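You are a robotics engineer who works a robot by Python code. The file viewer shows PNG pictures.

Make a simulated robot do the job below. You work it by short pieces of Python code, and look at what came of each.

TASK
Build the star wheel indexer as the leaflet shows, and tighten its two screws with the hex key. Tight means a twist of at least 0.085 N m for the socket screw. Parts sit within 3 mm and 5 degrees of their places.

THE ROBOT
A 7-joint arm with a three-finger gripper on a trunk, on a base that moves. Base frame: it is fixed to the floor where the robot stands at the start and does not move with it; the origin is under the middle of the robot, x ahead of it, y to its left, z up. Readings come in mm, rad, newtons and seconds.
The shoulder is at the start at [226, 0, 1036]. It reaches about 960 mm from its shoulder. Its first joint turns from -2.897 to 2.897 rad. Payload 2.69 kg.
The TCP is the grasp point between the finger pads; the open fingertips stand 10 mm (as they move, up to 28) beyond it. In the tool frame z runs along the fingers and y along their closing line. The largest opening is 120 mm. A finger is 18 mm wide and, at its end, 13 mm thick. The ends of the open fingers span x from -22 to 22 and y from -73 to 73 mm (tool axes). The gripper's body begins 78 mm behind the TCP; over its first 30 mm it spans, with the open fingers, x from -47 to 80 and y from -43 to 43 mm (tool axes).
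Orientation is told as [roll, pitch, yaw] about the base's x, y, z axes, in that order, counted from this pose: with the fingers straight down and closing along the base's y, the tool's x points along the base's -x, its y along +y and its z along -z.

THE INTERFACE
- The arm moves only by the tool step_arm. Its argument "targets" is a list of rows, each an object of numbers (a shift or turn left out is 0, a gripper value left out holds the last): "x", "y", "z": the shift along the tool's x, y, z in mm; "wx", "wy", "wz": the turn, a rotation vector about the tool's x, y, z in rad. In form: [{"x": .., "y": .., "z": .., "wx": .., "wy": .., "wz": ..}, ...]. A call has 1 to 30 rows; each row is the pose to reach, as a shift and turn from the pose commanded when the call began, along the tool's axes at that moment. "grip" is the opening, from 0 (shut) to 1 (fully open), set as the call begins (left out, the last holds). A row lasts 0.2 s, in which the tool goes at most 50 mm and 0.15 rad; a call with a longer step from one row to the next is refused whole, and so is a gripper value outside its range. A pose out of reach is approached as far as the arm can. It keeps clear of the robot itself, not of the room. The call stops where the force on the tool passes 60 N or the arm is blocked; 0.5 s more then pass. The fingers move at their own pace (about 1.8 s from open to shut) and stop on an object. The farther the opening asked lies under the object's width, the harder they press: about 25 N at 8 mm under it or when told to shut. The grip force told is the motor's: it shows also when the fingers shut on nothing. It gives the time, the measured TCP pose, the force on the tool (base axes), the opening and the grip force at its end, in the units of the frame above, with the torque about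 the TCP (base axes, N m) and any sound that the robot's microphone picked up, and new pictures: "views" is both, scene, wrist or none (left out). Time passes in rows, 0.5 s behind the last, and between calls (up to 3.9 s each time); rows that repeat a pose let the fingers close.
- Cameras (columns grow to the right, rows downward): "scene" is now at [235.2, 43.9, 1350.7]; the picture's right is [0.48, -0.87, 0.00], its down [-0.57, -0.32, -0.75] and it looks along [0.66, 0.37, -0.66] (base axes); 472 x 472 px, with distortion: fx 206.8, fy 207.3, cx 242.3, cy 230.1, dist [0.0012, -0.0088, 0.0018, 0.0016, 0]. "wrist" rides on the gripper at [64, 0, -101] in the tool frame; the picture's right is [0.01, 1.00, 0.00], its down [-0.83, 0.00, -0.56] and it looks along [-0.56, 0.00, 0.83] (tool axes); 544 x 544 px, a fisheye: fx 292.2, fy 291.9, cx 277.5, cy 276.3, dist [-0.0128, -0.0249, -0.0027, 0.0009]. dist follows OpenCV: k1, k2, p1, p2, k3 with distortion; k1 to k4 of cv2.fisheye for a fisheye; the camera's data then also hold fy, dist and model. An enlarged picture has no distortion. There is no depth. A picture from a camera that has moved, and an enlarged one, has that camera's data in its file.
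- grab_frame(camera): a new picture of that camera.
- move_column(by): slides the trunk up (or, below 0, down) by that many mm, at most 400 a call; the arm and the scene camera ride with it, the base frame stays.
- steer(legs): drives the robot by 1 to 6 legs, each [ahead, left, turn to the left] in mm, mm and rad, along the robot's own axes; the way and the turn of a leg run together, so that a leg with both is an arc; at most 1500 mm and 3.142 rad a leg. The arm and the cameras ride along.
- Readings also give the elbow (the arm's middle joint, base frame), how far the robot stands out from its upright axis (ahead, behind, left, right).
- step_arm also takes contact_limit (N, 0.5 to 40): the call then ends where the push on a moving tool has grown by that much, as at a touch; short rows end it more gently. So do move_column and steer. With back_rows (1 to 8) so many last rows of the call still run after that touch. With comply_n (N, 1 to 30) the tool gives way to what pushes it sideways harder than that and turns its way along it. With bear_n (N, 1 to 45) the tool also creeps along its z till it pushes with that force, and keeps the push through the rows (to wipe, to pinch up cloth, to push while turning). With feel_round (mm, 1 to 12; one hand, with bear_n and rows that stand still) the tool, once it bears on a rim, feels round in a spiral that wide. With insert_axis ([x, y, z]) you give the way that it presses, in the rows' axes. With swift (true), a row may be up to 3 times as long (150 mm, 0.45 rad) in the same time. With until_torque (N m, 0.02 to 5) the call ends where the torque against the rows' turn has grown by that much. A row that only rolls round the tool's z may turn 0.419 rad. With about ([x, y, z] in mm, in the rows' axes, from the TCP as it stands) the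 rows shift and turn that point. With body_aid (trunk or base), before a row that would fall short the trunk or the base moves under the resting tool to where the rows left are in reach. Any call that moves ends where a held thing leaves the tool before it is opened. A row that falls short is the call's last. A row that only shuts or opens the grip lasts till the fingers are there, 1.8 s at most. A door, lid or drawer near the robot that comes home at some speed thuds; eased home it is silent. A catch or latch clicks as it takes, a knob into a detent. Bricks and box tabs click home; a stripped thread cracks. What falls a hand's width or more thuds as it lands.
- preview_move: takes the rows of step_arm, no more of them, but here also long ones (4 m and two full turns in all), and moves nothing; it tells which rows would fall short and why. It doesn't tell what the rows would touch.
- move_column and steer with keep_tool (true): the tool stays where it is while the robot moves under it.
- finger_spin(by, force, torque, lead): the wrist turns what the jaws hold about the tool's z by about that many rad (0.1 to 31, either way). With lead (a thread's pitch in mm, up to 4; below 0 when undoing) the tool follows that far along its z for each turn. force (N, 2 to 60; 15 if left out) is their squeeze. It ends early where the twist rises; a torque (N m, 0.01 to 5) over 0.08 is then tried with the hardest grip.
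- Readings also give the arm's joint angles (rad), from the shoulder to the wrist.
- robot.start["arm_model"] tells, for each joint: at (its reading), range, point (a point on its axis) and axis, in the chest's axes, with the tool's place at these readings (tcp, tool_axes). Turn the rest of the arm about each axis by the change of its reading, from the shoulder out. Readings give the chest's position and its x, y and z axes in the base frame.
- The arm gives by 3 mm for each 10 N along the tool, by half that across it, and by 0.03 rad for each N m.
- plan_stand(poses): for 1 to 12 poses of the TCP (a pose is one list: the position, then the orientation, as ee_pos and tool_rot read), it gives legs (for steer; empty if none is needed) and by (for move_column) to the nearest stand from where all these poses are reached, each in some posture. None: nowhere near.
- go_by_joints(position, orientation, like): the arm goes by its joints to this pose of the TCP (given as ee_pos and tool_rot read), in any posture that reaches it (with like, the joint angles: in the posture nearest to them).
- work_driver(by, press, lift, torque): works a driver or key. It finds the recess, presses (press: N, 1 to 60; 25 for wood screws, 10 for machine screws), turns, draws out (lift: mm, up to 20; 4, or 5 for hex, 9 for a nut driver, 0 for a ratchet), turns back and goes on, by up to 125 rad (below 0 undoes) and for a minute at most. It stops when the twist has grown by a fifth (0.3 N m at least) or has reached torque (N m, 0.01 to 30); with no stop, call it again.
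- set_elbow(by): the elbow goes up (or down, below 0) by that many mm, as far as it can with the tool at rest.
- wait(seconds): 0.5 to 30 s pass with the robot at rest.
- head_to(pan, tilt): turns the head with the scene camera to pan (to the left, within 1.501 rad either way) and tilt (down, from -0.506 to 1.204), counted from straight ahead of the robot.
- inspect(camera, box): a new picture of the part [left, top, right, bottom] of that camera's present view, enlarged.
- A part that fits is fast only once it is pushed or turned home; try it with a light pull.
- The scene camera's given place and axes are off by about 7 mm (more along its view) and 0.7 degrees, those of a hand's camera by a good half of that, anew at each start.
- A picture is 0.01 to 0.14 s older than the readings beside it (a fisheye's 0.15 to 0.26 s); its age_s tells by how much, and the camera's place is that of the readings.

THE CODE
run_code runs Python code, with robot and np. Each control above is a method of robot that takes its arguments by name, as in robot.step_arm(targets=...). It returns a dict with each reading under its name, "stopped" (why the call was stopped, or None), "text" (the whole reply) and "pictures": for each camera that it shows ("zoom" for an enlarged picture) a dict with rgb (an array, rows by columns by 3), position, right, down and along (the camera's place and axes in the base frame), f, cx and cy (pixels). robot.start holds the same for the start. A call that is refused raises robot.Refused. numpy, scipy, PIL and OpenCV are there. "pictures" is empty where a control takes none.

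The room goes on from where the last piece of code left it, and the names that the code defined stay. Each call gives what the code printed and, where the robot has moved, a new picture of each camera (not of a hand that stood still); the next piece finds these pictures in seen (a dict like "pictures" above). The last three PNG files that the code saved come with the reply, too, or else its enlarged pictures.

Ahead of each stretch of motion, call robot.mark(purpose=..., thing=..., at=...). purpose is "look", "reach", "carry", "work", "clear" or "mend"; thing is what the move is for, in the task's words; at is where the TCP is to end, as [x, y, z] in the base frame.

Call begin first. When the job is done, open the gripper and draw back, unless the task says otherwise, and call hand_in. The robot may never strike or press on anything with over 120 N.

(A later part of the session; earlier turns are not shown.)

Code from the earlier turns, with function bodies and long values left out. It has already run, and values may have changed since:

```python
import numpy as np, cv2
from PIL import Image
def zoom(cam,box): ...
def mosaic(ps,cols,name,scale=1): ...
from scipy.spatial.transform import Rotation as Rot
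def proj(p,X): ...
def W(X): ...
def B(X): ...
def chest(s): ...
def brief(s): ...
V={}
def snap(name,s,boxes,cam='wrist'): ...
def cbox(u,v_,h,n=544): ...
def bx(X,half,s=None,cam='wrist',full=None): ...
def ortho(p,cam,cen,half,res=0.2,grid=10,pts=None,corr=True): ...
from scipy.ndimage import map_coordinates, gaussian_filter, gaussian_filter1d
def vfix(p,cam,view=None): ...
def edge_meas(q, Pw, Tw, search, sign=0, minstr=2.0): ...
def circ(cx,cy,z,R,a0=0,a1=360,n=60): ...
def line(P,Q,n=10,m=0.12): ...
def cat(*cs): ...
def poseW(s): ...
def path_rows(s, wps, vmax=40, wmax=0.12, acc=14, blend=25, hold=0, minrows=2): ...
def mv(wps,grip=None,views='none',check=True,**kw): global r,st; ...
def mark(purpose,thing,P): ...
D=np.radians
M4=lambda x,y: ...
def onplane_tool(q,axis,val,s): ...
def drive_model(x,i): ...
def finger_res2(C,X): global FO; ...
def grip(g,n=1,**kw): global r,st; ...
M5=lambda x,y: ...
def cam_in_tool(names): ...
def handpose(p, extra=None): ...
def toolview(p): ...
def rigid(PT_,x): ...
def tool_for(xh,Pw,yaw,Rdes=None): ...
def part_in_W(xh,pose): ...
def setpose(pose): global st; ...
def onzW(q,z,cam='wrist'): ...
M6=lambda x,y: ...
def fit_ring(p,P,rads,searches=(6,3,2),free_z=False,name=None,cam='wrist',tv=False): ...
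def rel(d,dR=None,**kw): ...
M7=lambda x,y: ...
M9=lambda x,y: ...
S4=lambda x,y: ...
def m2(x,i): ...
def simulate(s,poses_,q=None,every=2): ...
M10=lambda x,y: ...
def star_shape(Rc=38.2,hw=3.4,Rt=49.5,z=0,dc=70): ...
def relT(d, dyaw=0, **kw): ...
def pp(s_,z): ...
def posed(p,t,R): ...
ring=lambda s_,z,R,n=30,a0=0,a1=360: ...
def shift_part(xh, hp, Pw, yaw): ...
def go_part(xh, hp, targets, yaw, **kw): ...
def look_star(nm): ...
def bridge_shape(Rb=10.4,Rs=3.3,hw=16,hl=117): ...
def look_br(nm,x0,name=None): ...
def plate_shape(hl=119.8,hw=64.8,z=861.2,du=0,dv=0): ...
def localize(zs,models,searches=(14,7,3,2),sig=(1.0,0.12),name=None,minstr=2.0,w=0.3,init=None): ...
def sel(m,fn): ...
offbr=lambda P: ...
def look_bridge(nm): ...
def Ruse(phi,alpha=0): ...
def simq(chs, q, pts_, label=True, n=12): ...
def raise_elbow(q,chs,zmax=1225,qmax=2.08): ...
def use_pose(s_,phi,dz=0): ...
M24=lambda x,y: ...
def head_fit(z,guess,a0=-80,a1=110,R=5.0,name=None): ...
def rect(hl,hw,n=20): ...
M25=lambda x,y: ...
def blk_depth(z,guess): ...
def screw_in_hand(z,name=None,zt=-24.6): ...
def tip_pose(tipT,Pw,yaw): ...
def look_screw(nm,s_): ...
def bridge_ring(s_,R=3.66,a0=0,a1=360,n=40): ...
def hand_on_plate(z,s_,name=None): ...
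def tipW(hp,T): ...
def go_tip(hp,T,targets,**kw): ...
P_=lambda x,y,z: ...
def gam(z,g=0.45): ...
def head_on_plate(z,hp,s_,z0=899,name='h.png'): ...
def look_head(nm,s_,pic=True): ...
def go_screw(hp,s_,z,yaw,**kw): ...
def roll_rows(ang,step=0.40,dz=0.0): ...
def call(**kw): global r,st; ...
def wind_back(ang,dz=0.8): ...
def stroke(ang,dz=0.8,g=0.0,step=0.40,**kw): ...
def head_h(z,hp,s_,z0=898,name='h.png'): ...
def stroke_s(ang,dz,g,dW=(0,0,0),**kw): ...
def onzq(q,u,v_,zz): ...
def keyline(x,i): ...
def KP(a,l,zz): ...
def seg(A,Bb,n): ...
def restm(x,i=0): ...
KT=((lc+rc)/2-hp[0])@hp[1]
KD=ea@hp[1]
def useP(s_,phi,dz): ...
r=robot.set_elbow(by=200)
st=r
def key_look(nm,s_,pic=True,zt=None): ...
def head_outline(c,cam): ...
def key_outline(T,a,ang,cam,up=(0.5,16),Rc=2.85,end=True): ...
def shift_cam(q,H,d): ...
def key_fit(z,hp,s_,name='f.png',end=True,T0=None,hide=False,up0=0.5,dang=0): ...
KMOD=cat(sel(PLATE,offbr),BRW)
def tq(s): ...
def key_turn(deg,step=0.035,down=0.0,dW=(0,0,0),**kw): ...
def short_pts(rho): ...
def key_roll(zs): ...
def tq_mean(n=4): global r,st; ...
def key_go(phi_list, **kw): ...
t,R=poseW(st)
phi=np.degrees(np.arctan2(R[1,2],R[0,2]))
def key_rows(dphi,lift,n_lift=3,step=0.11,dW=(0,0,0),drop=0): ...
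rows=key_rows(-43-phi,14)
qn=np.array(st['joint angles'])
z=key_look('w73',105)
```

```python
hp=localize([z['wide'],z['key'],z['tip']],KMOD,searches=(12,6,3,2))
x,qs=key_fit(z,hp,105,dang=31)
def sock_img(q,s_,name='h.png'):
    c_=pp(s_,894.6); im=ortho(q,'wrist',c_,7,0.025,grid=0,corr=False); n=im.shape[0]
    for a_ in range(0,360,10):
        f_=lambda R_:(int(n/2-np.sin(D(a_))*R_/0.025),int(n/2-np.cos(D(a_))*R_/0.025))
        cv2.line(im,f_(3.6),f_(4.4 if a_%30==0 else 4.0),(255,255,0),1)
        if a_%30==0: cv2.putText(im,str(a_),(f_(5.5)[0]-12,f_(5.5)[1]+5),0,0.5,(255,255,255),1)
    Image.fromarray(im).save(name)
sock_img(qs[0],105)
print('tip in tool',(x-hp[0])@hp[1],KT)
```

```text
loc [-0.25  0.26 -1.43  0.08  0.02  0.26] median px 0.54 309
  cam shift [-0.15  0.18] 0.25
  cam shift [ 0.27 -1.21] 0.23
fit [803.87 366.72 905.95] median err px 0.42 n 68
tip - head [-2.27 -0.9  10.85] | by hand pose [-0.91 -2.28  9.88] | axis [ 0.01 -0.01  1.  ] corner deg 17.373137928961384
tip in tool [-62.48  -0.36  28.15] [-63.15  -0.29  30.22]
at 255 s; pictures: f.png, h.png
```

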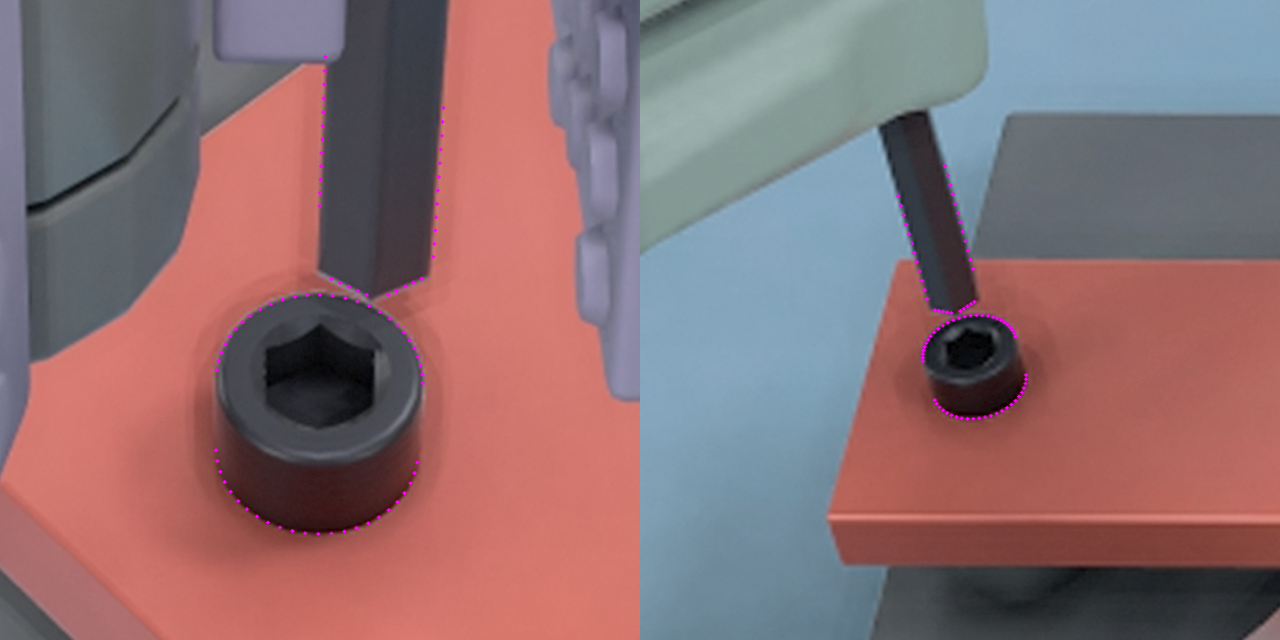

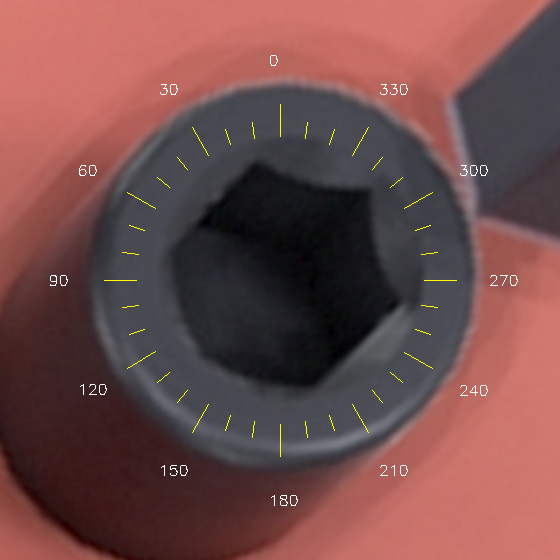

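```python
KTc=(x-hp[0])@hp[1]; KT=np.array([-62.5,-0.3,27.5]); 
mark('work','left socket screw',useP(105,-45,0)[0])
d=pp(105,896.8)-x
mv(key_go([([d[0],d[1],d[2]*0.6],-1.5),(d,-2)]),vmax=4,acc=3,blend=2,check=False)
def key_meas(nm,s_,up0=4,end=False,hide=True):
    global z,hp,x,qs
    z=key_look(nm,s_,pic=False); hp=localize([z['wide'],z['key'],z['tip']],KMOD,searches=(12,6,3,2)); ro=key_roll(z['short']); print('roll',ro)
    x,qs=key_fit(z,hp,s_,hide=hide,end=end,up0=up0,T0=hp[0]+hp[1]@KTc,dang=-ro-1)
key_meas('w74',105)
```

```text
t 255.8 stop None | tcpW [792.18 382.14 964.3 ] rpyW(deg) [ -0.74  81.65 134.53] | w 5.3 gf 24.0 | F_W [ 0.64 -0.34  0.3 ] T_W [ 0.01 -0.   -0.02] | elbW [ 267.  538. 1025.] q [-2.02  1.55  1.67  2.1   0.21  0.7   1.51] chestz 1038.3
loc [-1.3   0.52  2.3   0.78 -0.07  0.6 ] median px 0.52 305
roll -29.500000000000004
  cam shift [0.16 0.59] 0.65
  cam shift [ 0.27 -1.23] 0.24
fit [806.1  367.86 900.3 ] median err px 0.25 n 47
tip - head [-0.04  0.24  5.2 ] | by hand pose [-0.49  1.03  5.28] | axis [ 0.   -0.02  1.  ] corner deg 13.378308871925654
at 256 s; pictures: scene, wrist, f.png
```

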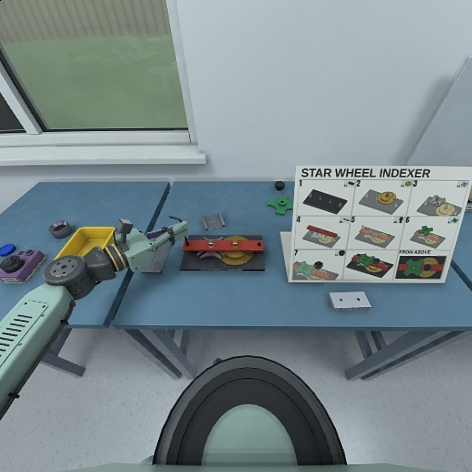

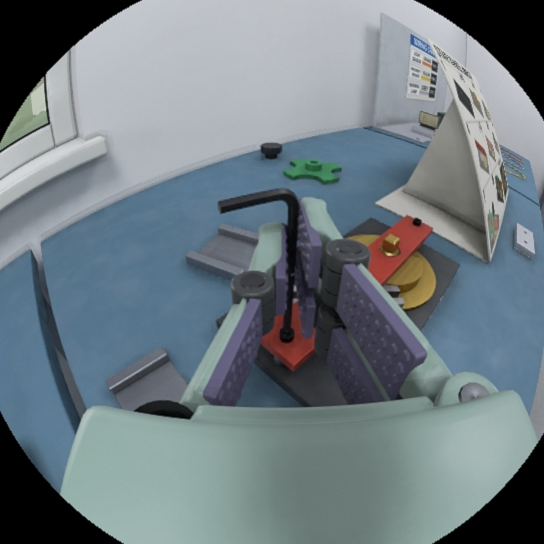

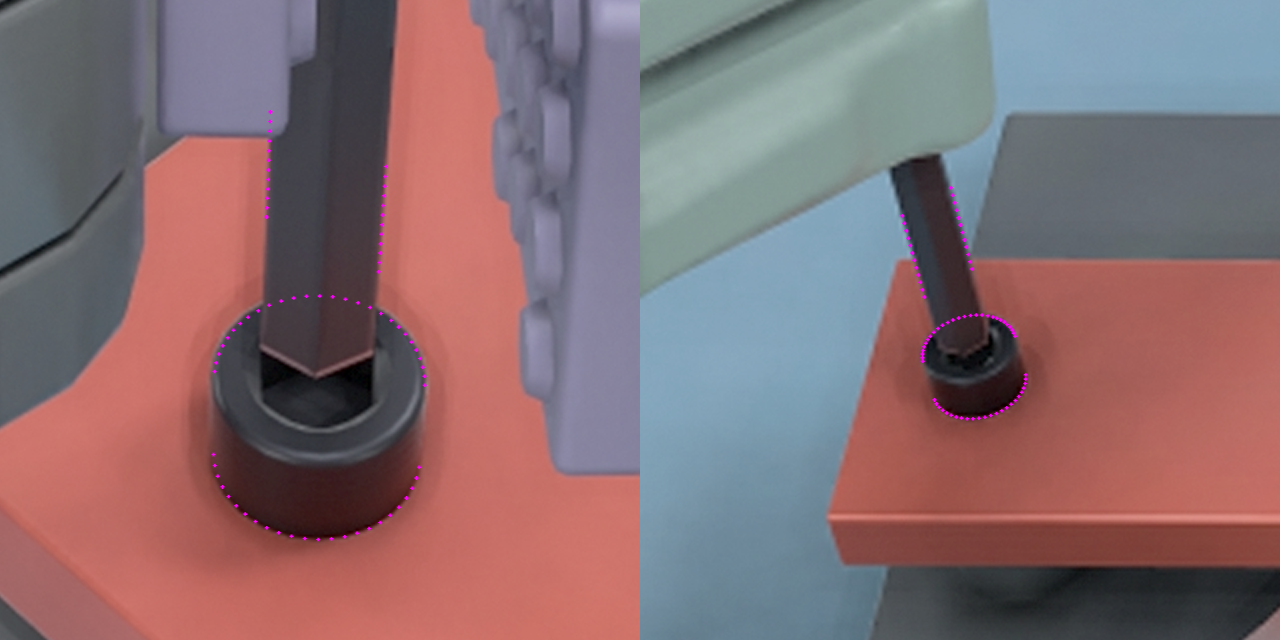

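```python
t,R=poseW(st)
mv([(t+[0.0,-0.15,-1],R),(t+[0.0,-0.15,-8.5],R)],vmax=1.1,acc=2,blend=0.5,contact_limit=3,check=False)
key_meas('w75',105,up0=8)
```

```text
t 258.1 stop stopped in row 9: the force on the tool changed by as much as was asked; the commanded pose now lies on the row's line, as far along as the tool got | tcpW [791.62 380.42 959.6 ] rpyW(deg) [ -0.52  81.7  134.82] | w 5.3 gf 23.8 | F_W [-0.6 -0.9 -0.4] T_W [-0.01  0.01 -0.03] | elbW [ 266.  541. 1022.] q [-2.02  1.54  1.68  2.1   0.22  0.7   1.51] chestz 1038.3
  >> ["stopped in row 9: the force on the tool changed by as much as was asked; the commanded pose now lies on the row's line, as far along as the tool got"]
loc [-0.04  0.64 -0.09  0.43 -0.64  0.15] median px 0.71 285
roll -29.75
  cam shift [0.37 0.66] 0.28
  cam shift [ 0.32 -1.21] 0.26
fit [806.08 367.7  893.21] median err px 0.43 n 46
tip - head [-0.06  0.08 -1.89] | by hand pose [-0.16  0.84 -1.81] | axis [-0.01 -0.01  1.  ] corner deg 13.164247053300556
at 258 s; pictures: scene, wrist, f.png
```

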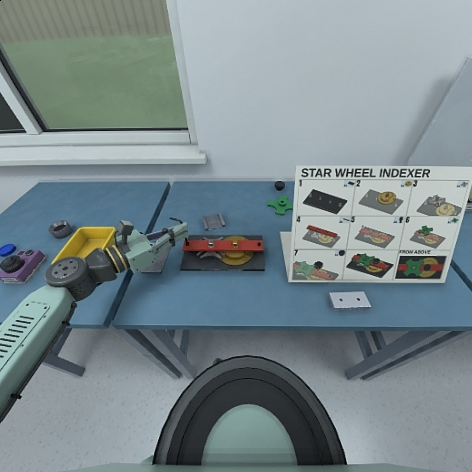

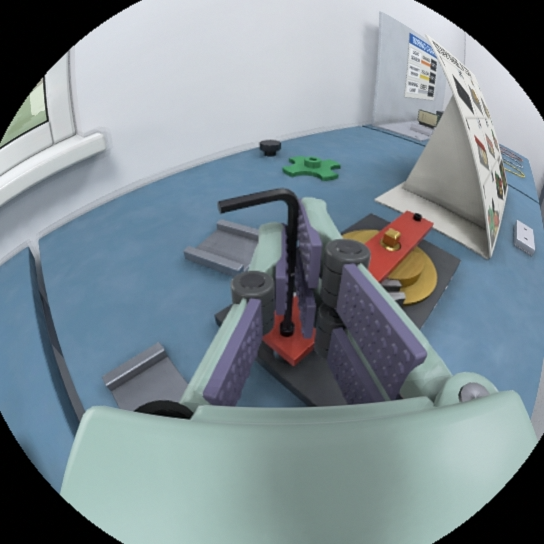

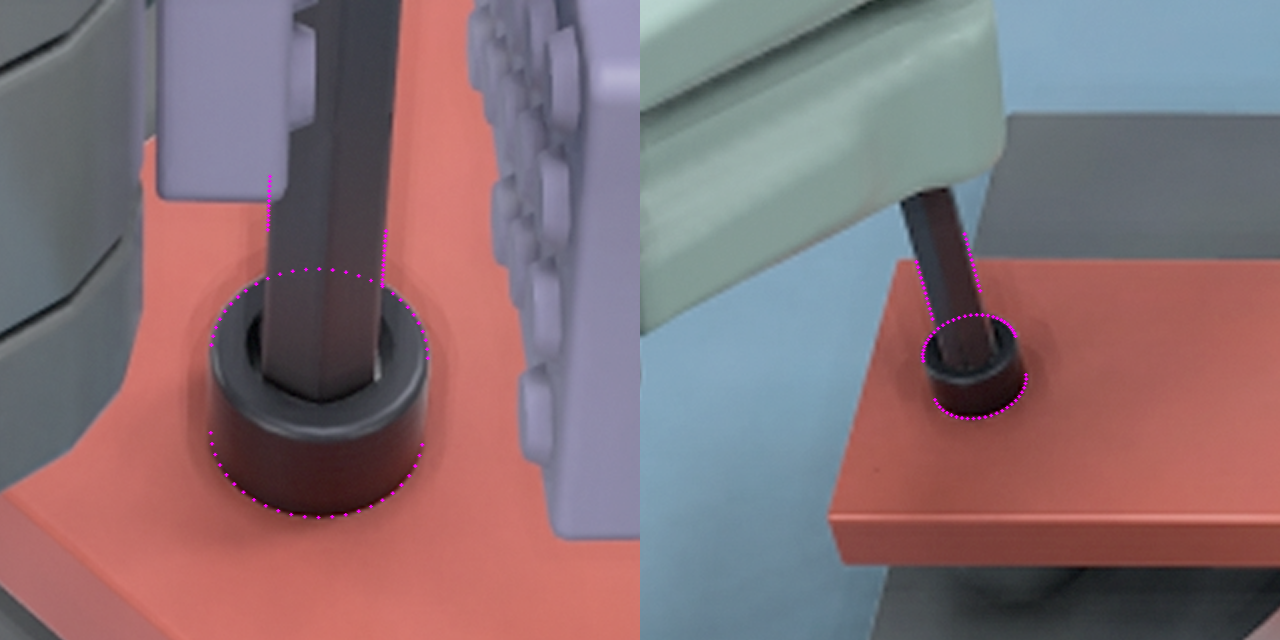

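```python
key_turn(30,down=1.5,until_torque=0.12)
z=key_look('w76',105); print('roll',key_roll(z['short']))
```

```text
t 261.4 stop None | tcpW [799.81 387.4  959.8 ] rpyW(deg) [  1.89  81.47 107.03] | w 5.3 gf 23.4 | F_W [-1.98  0.31  3.2 ] T_W [-0.    0.13 -0.05] | elbW [ 381.  564. 1017.] q [-1.7   1.52  1.64  1.66  0.19  1.34  1.59] chestz 1038.4
   phi -74.9 torque on key axis -0.017
roll -43.75
at 261 s; pictures: scene, wrist, a.png
```

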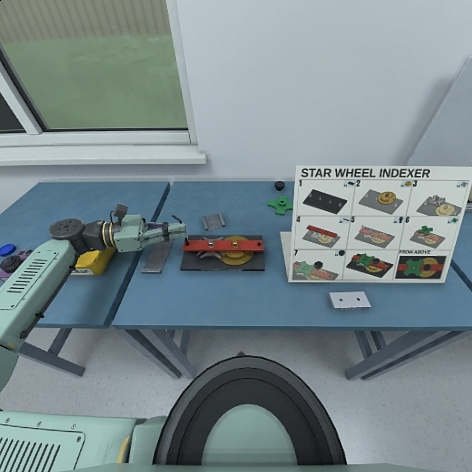

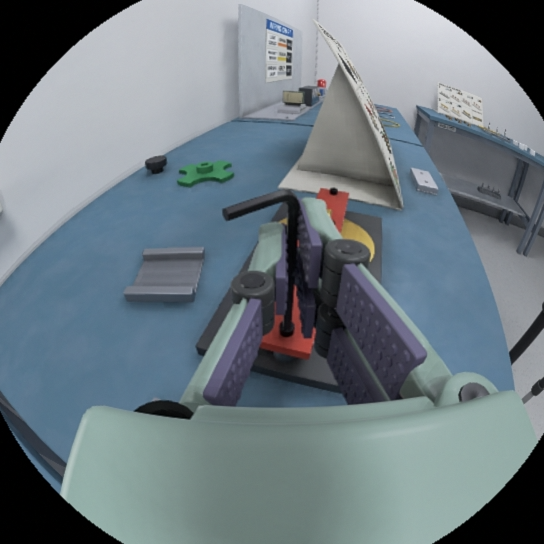

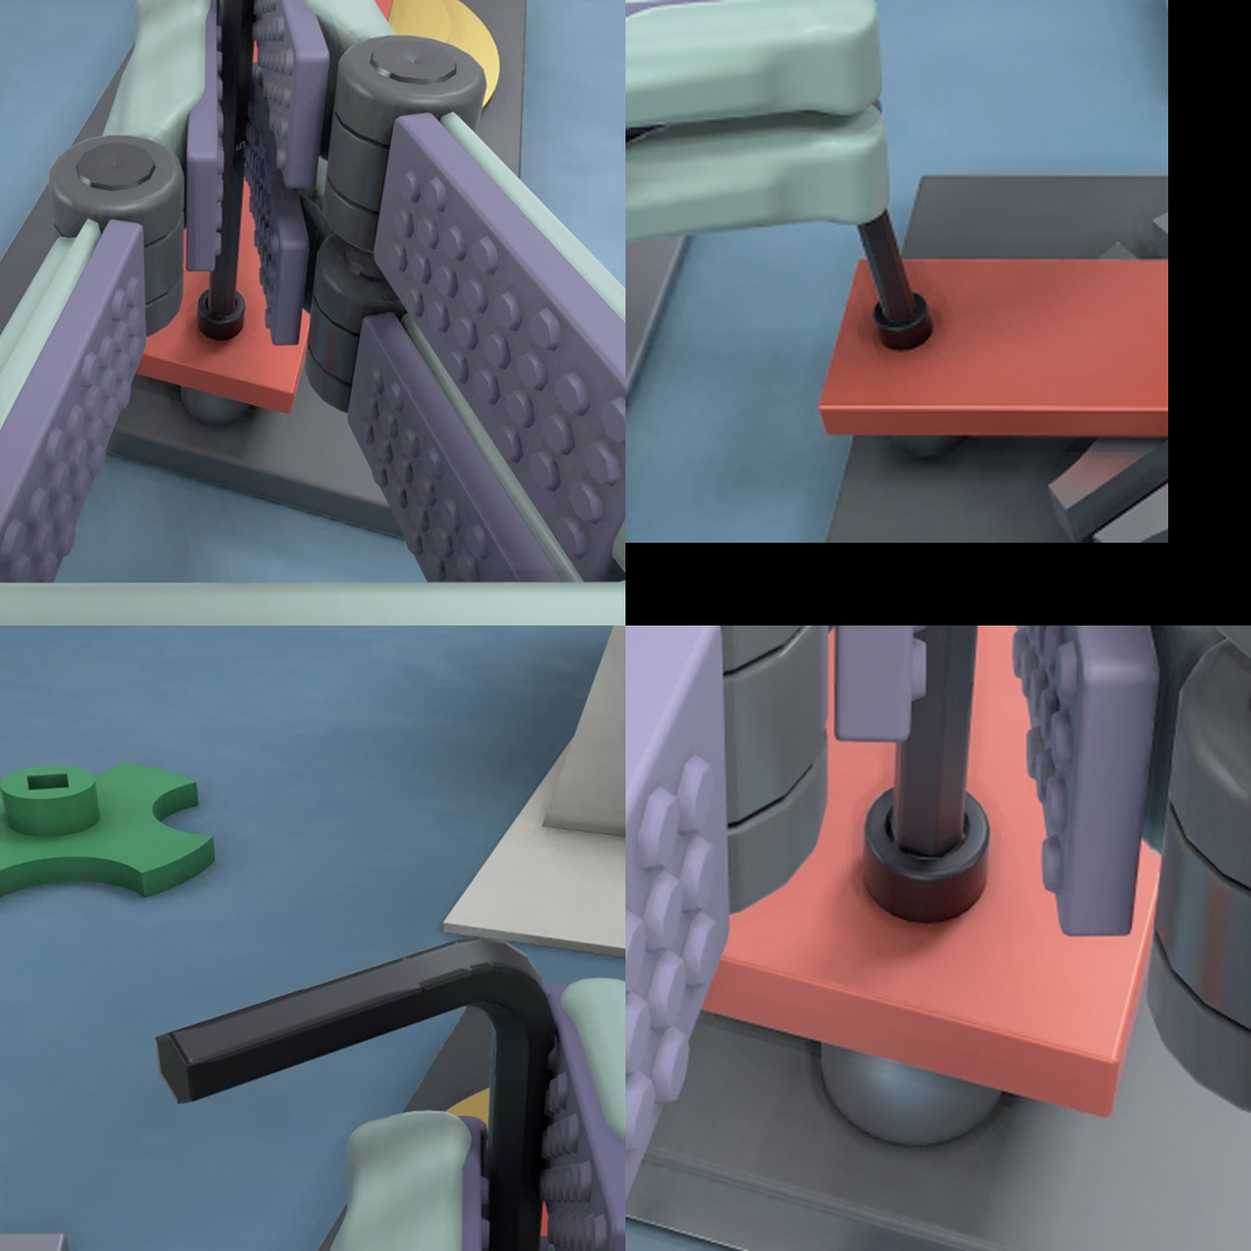

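```python
def key_roll(zs,lo=-100,hi=20):
    q=posed(zs,np.zeros(3),np.eye(3)); g=np.asarray(zs['rgb']).astype(float).max(2); best=None
    for rho in np.radians(np.arange(lo,hi,0.25)):
        uv=proj(q,B(short_pts(rho))); dd=uv[-1]-uv[0]; dd/=np.linalg.norm(dd); nn=np.array([-dd[1],dd[0]]); sc=0
        for p_ in uv:
            a=p_+np.outer(np.linspace(-22,22,23),nn); b=p_+np.outer([-34,-31,31,34],nn)
            sc+=map_coordinates(g,[a[:,1],a[:,0]],order=1,mode='nearest').mean()-0.5*map_coordinates(g,[b[:,1],b[:,0]],order=1,mode='nearest').mean()
        if best is None or sc<best[0]: best=(sc,np.degrees(rho))
    return round(best[1],2)
def short_pts(rho):
    k=KD/np.linalg.norm(KD); b=KTc-k*92.8; e=np.array([0,-1.,0]); e-=k*(e@k); e=Rot.from_rotvec(k*rho).apply(e)
    return np.array([b+e*l for l in (14,18,22,26,30)])
z=key_look('w77',105,pic=False); print('roll',[key_roll(V[n]['z']['short'],-70) for n in ('w69','w70','w71','w72','w73','w74','w75','w76','w77')])
print([V[n]['z']['short'].get('age_s') for n in ('w75','w76','w77')], z['short'].keys())
mosaic([V['w76']['z']['short'],z['short'],gam(V['w76']['z']['tip'],0.6),gam(z['tip'],0.6)],2,'a.png',1.1)
```

```text
roll [np.float64(-0.75), np.float64(-1.25), np.float64(-8.0), np.float64(-23.75), np.float64(-30.5), np.float64(-30.5), np.float64(-30.5), np.float64(-45.0), np.float64(-45.0)]
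[0.201, 0.191, 0.191] dict_keys(['position', 'right', 'down', 'along', 'f', 'cx', 'cy', 'age_s', 'rgb'])
at 261 s; pictures: a.png
```

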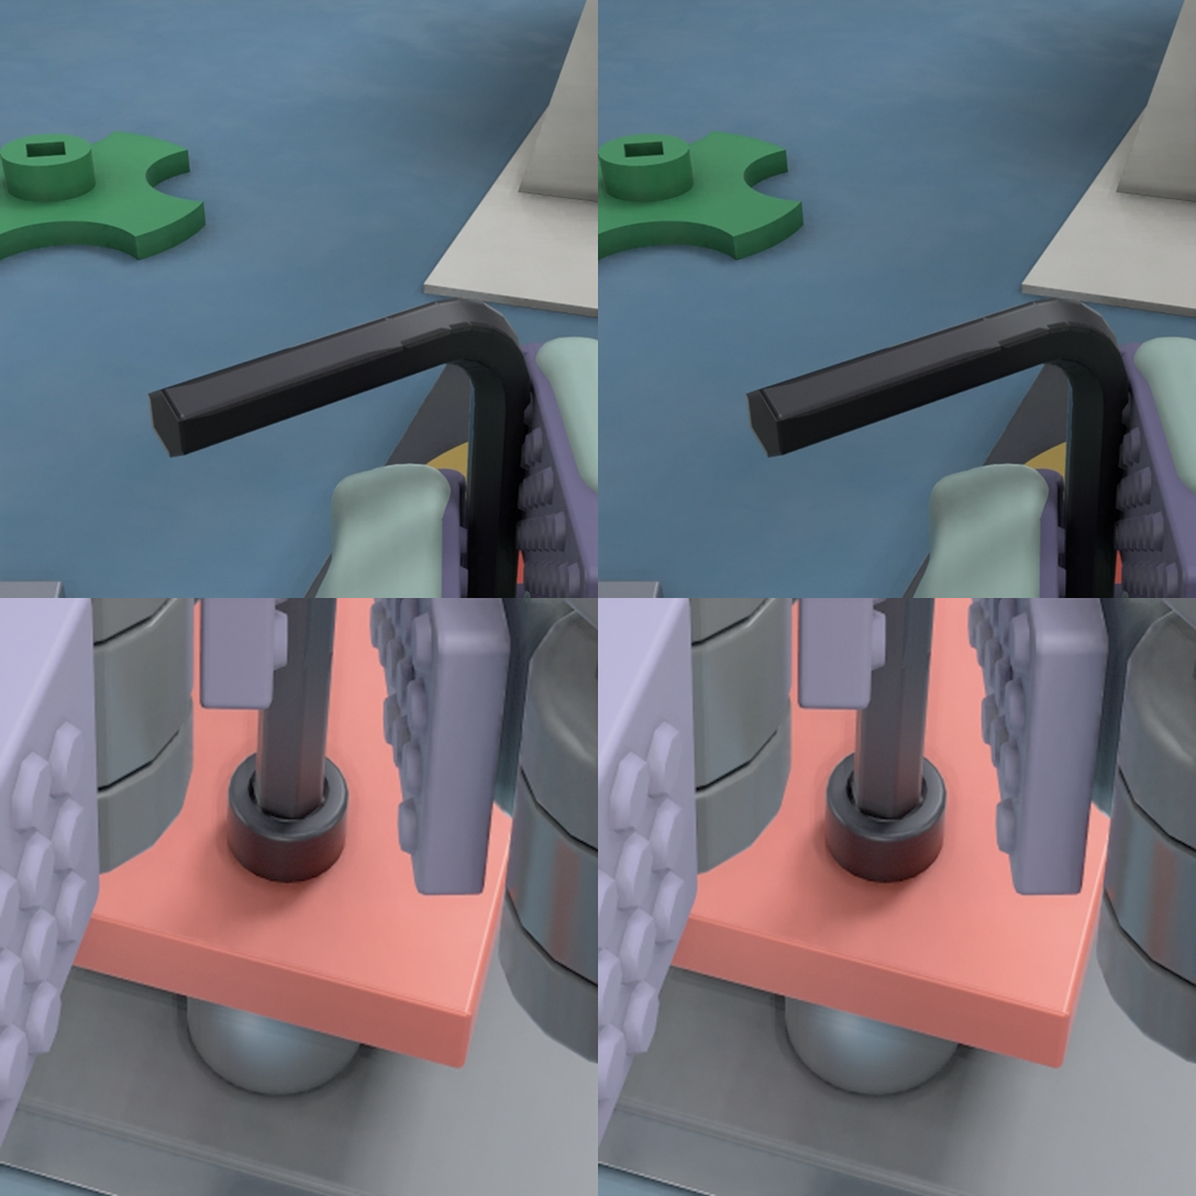

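```python
tq_mean(6)
z=key_look('w78',105,pic=False); print('roll',key_roll(z['short'],-75)); brief(st)
mosaic([V['w76']['z']['short'],z['short'],gam(V['w76']['z']['tip'],0.6),gam(z['tip'],0.6)],2,'a.png',1.1)
```

```text
torque on key axis [0.04 0.07 0.04 0.04 0.04 0.01] mean 0.041 meanF [-1.91 -0.11  2.86]
roll -44.25
t 264.4 stop None | tcpW [799.79 387.3  959.6 ] rpyW(deg) [  1.6   81.53 106.63] | w 5.3 gf 23.4 | F_W [-1.63  0.03  3.  ] T_W [-0.05  0.11 -0.02] | elbW [ 381.  564. 1017.] q [-1.7   1.52  1.63  1.66  0.2   1.34  1.59] chestz 1038.4
at 264 s; pictures: scene, wrist, a.png
```

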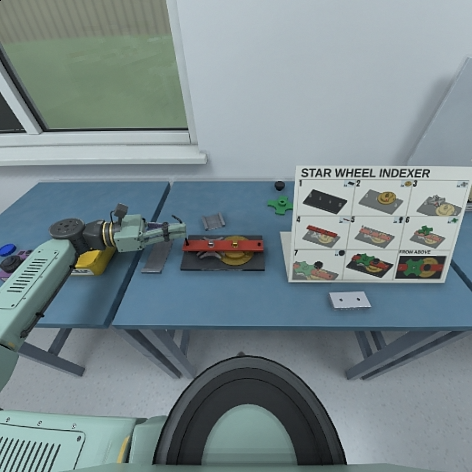

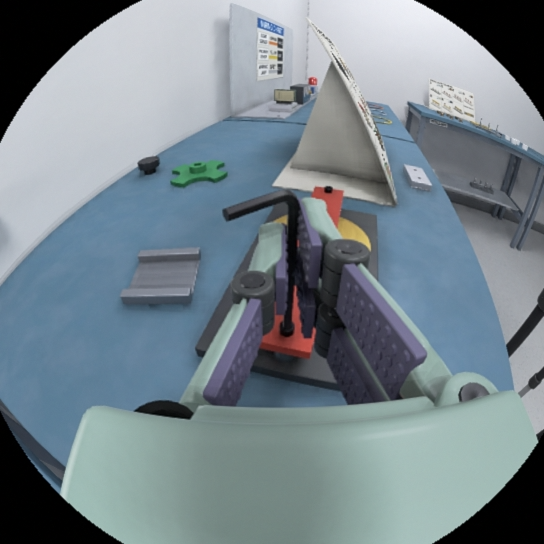

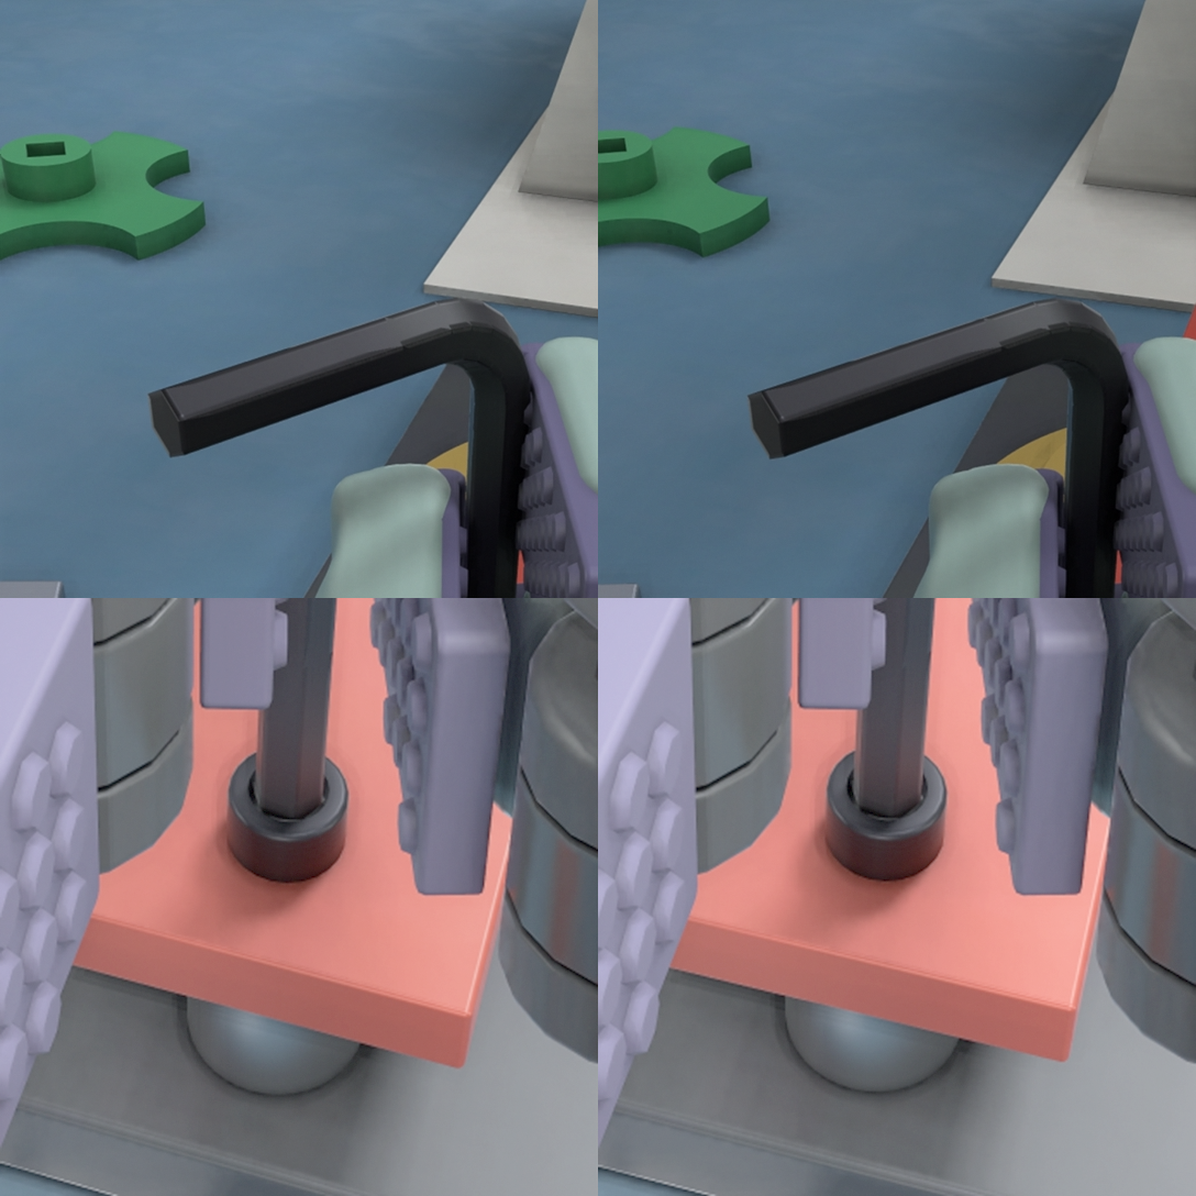

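```python
def key_turn2(deg,step=0.07,down=0.0,dW=(0,0,0),hold=1,**kw):
    t,R=poseW(st); n=max(2,int(np.ceil(abs(D(deg))/step))+1); ax=R.T@np.array([0,0,-1.]); sh=R.T@(np.array(dW,float)+[0,0,-down]); rows=[]
    wv=np.ones(n); wv[0]=wv[-1]=0.5; c_=np.cumsum(wv)/wv.sum()
    for i,k in enumerate(c_):
        w=ax*D(deg)*k; s_=sh*min(1,(i+1)/2)
        rows.append(dict(x=float(s_[0]),y=float(s_[1]),z=float(s_[2]),wx=float(w[0]),wy=float(w[1]),wz=float(w[2])))
    call(targets=rows+[rows[-1]]*hold,about=[float(a) for a in KT],**kw)
    t,R=poseW(st); print('   phi',np.degrees(np.arctan2(R[1,2],R[0,2])).round(1),'torque on key axis',tq(st).round(3))
key_turn2(30,step=0.075,dW=(-0.25,0,0),until_torque=0.15)
z=key_look('w79',105); print('roll',key_roll(z['short'],-95))
```

```text
t 266.4 stop None | tcpW [810.06 387.1  958.1 ] rpyW(deg) [-0.4  81.82 74.66] | w 5.3 gf 23.6 | F_W [-0.89 -0.84  0.2 ] T_W [-0.    0.09 -0.09] | elbW [ 516.  538. 1018.] q [-1.32  1.52  1.62  1.22  0.21  1.92  1.69] chestz 1038.3
   phi -104.9 torque on key axis -0.078
roll -87.25
at 266 s; pictures: scene, wrist, a.png
```

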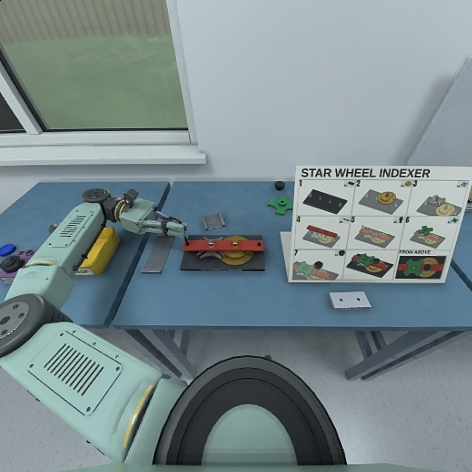

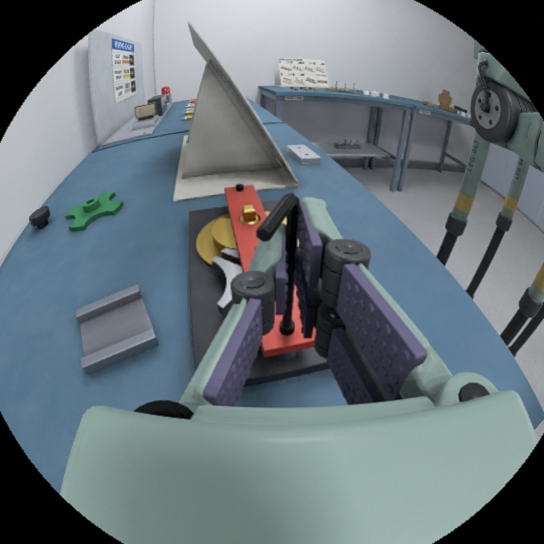

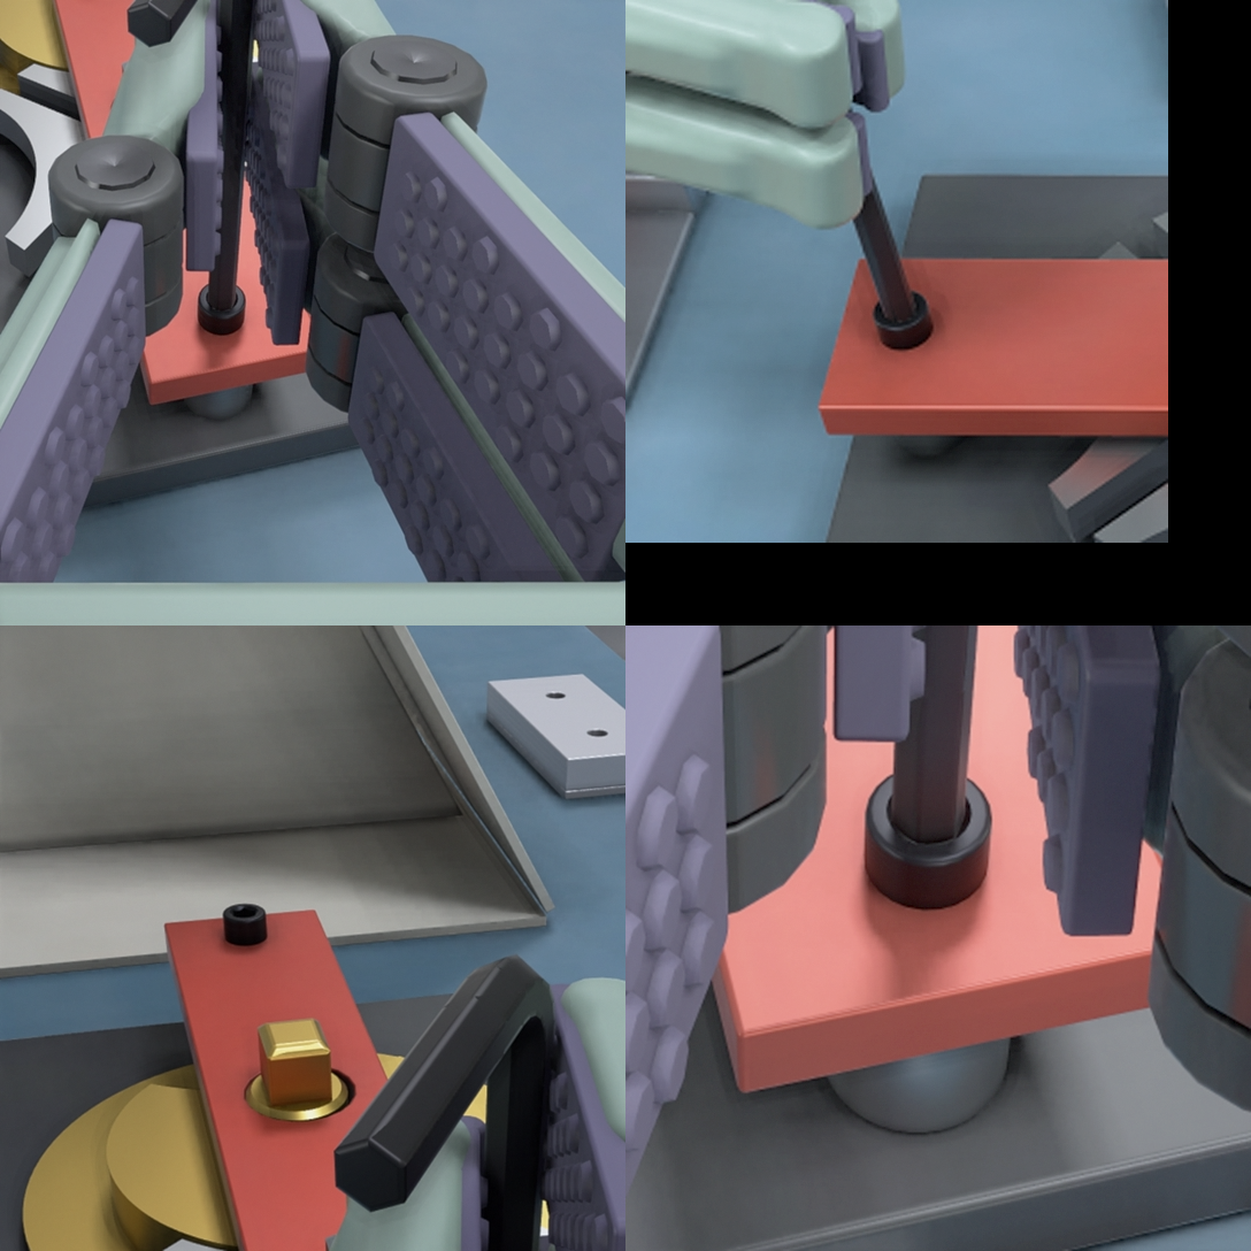

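```python
def roll_from_end(zs,u,v_):
    q=posed(zs,np.zeros(3),np.eye(3)); best=None
    k=KD/np.linalg.norm(KD); b=KTc-k*92.8; e0=np.array([0,-1.,0]); e0-=k*(e0@k)
    for rho in np.arange(-130,20,0.25):
        P=b+Rot.from_rotvec(k*D(rho)).apply(e0)*33.8; e=np.linalg.norm(proj(q,B(P))[0]-[u,v_])
        if best is None or e<best[0]: best=(e,rho)
    return best
print(roll_from_end(z['short'],371/1.15,(1163-626)/1.15))
t,R=poseW(st); phi=np.degrees(np.arctan2(R[1,2],R[0,2]))
rows=key_rows(-56-phi,14)
call(targets=rows+[rows[-1]],about=[float(a) for a in KT])
def key_look(nm,s_,pic=True,zt=None):
    v=snap(nm,st,dict(key=cbox(280,260,110),tip=cbox(288,338,34),wide=cbox(310,320,90),short=cbox(285,225,55))); z=v['z']
    z['scene']=zoom('scene',bx(pp(s_,902),14,cam='scene')); z['sc2']=zoom('scene',bx(pp(s_,950),26,cam='scene'))
    if pic: mosaic([gam(z['sc2'],0.8),gam(z['scene'],0.8),gam(z['short'],0.7),gam(z['tip'],0.7)],2,'a.png',1.15)
    return z
z=key_look('w80',105)
hp=localize([z['wide'],z['key'],z['tip']],KMOD,searches=(12,6,3,2))
x,qs=key_fit(z,hp,105,dang=30,T0=hp[0]+hp[1]@KTc); sock_img(qs[0],105); print('tip in tool',(x-hp[0])@hp[1],KTc)
```

```text
(np.float64(11.518154981467154), np.float64(-70.75))
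t 269.8 stop None | tcpW [796.   384.31 970.6 ] rpyW(deg) [ -1.89  81.7  122.1 ] | w 5.0 gf 22.7 | F_W [ 0.21 -0.96 -0.4 ] T_W [0.   0.01 0.03] | elbW [ 306.  551. 1025.] q [-1.91  1.54  1.64  1.94  0.19  0.95  1.54] chestz 1038.4
loc [-0.92  0.56  0.06  0.48 -0.41  0.31] median px 0.67 320
  cam shift [0.34 0.65] 0.74
  cam shift [ 0.32 -1.21] 0.23
fit [807.14 368.36 904.29] median err px 0.51 n 67
tip - head [1.   0.74 9.19] | by hand pose [ 0.66  1.85 10.7 ] | axis [-0.01 -0.02  1.  ] corner deg 3.13252049781282
tip in tool [-63.82   0.04  28.83] [-62.48  -0.36  28.15]
at 270 s; pictures: scene, wrist, a.png, f.png, h.png
```

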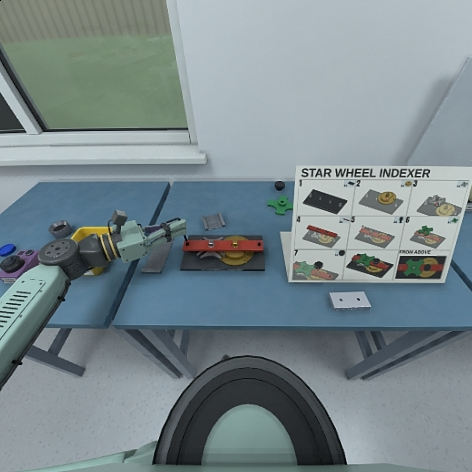

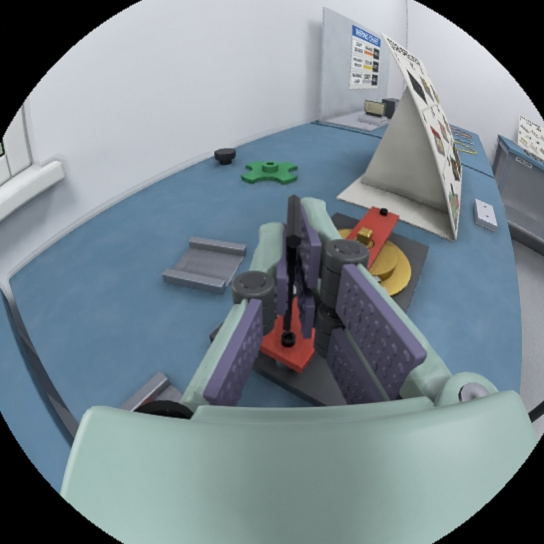

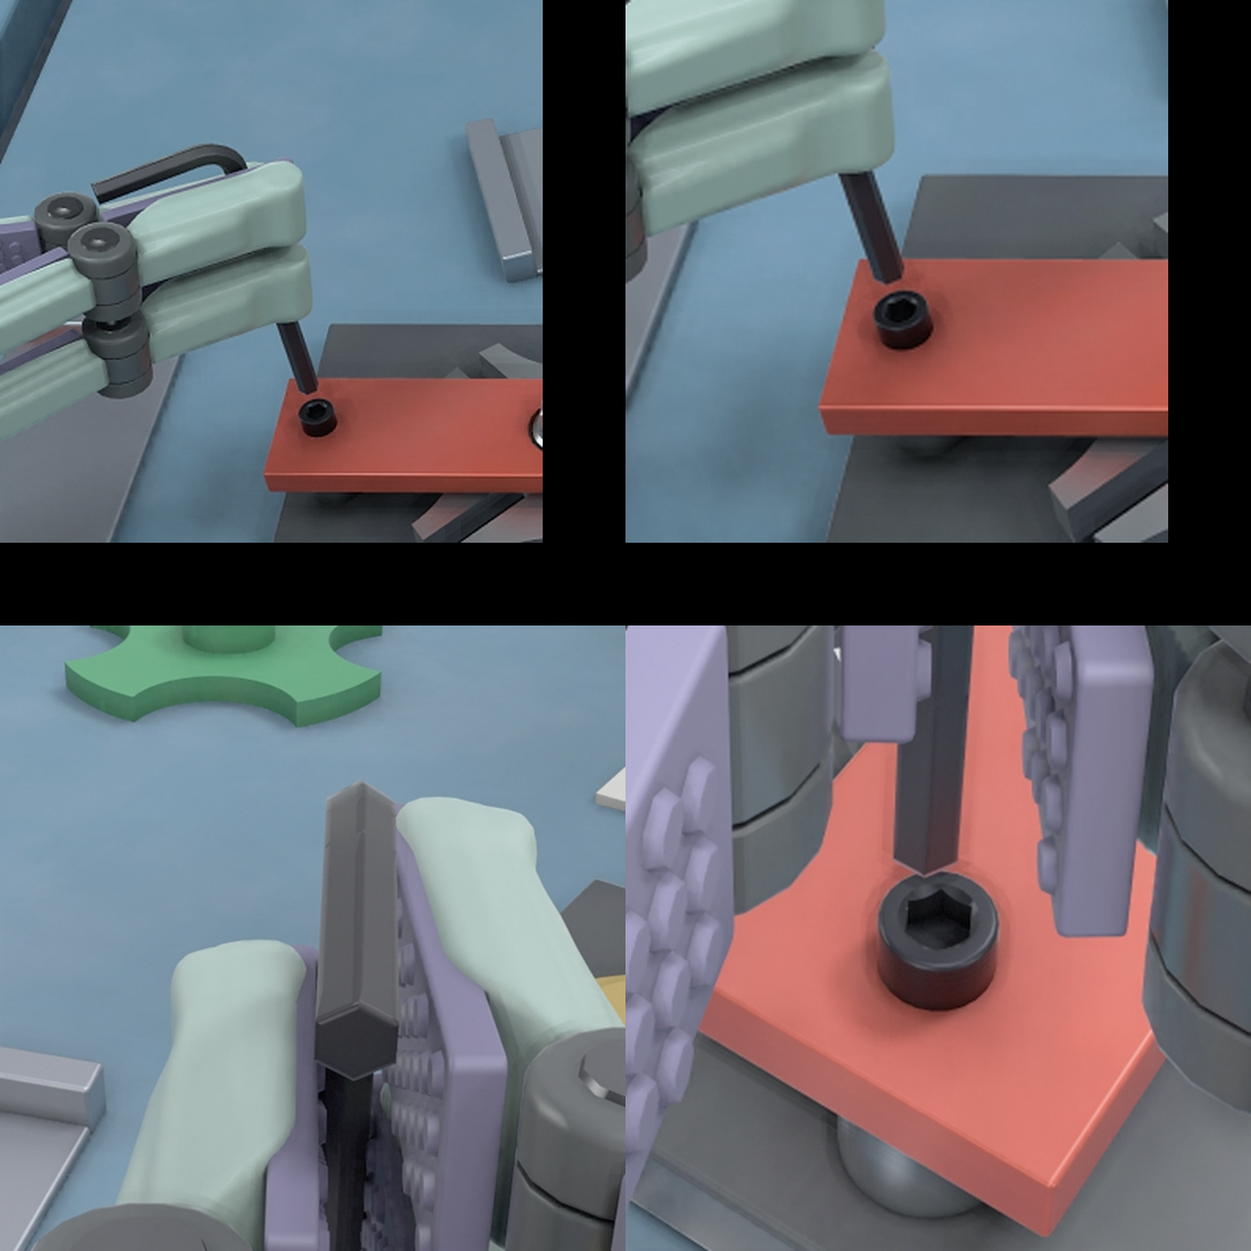

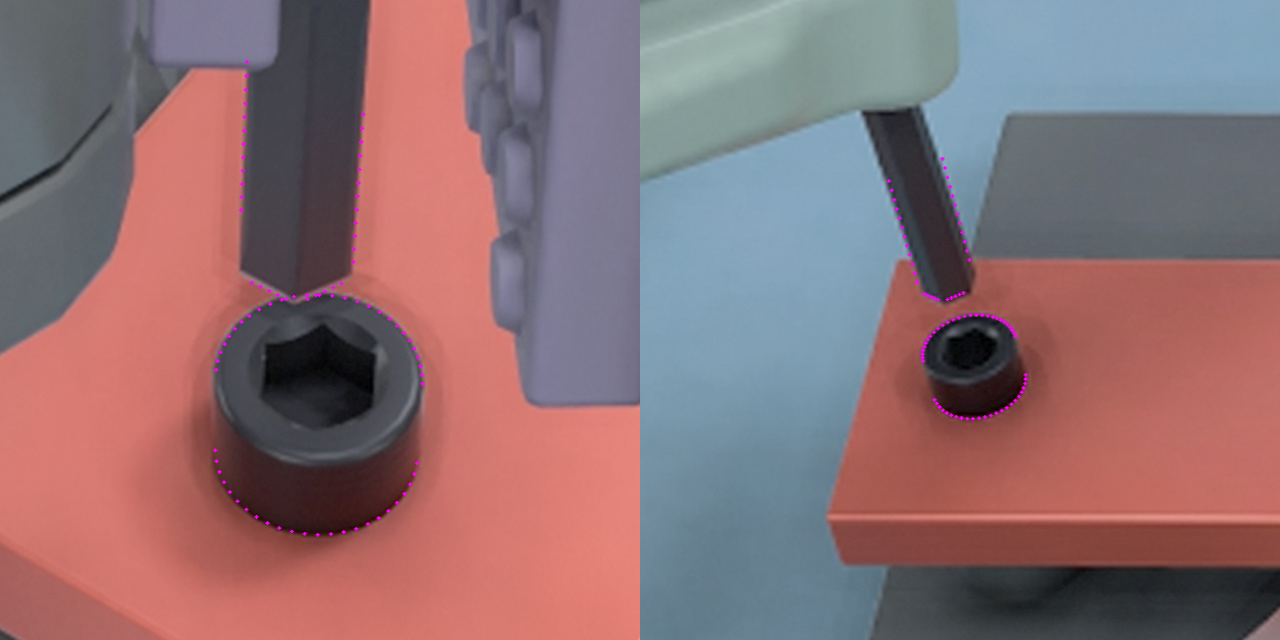

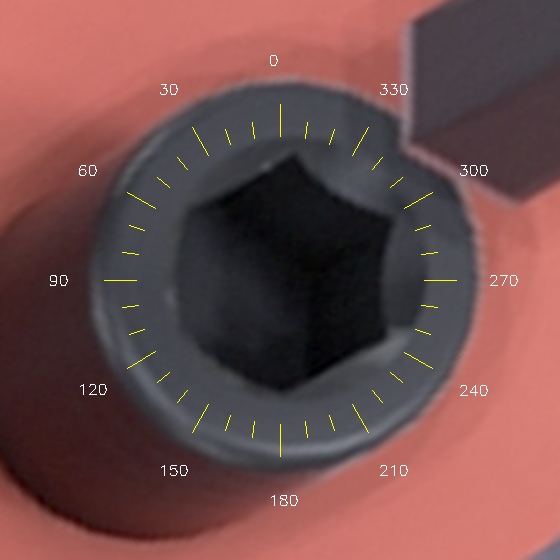

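```python
KTc=np.array([-63.2,-0.15,28.5])
d=pp(105,896.6)-x
mv(key_go([([d[0],d[1],d[2]*0.6],-3.5),(d,-4.5)]),vmax=4,acc=3,blend=2,hold=1,check=False)
def key_meas(nm,s_,up0=4,end=False,hide=True):
    global z,hp,x,qs
    z=key_look(nm,s_,pic=False); hp=localize([z['wide'],z['key'],z['tip']],KMOD,searches=(12,6,3,2))
    x,qs=key_fit(z,hp,s_,hide=hide,end=end,up0=up0,T0=hp[0]+hp[1]@KTc,dang=30)
key_meas('w81',105)
```

```text
t 271.0 stop None | tcpW [795.62 382.96 963.5 ] rpyW(deg) [ -2.01  81.82 117.4 ] | w 5.0 gf 23.5 | F_W [ 0.12  0.59 -1.  ] T_W [ 0.01 -0.    0.03] | elbW [ 320.  554. 1021.] q [-1.87  1.52  1.64  1.87  0.2   1.05  1.55] chestz 1038.4
loc [ 0.16  0.09 -1.36  0.34  0.15  0.96] median px 0.53 308
  cam shift [-0.19  0.13] 0.28
  cam shift [ 0.32 -1.26] 0.25
fit [805.69 367.6  895.89] median err px 0.5 n 48
tip - head [-0.45 -0.02  0.79] | by hand pose [-1.1   0.66  1.64] | axis [ 0.   -0.01  1.  ] corner deg 59.404174550053355
at 271 s; pictures: scene, wrist, f.png
```

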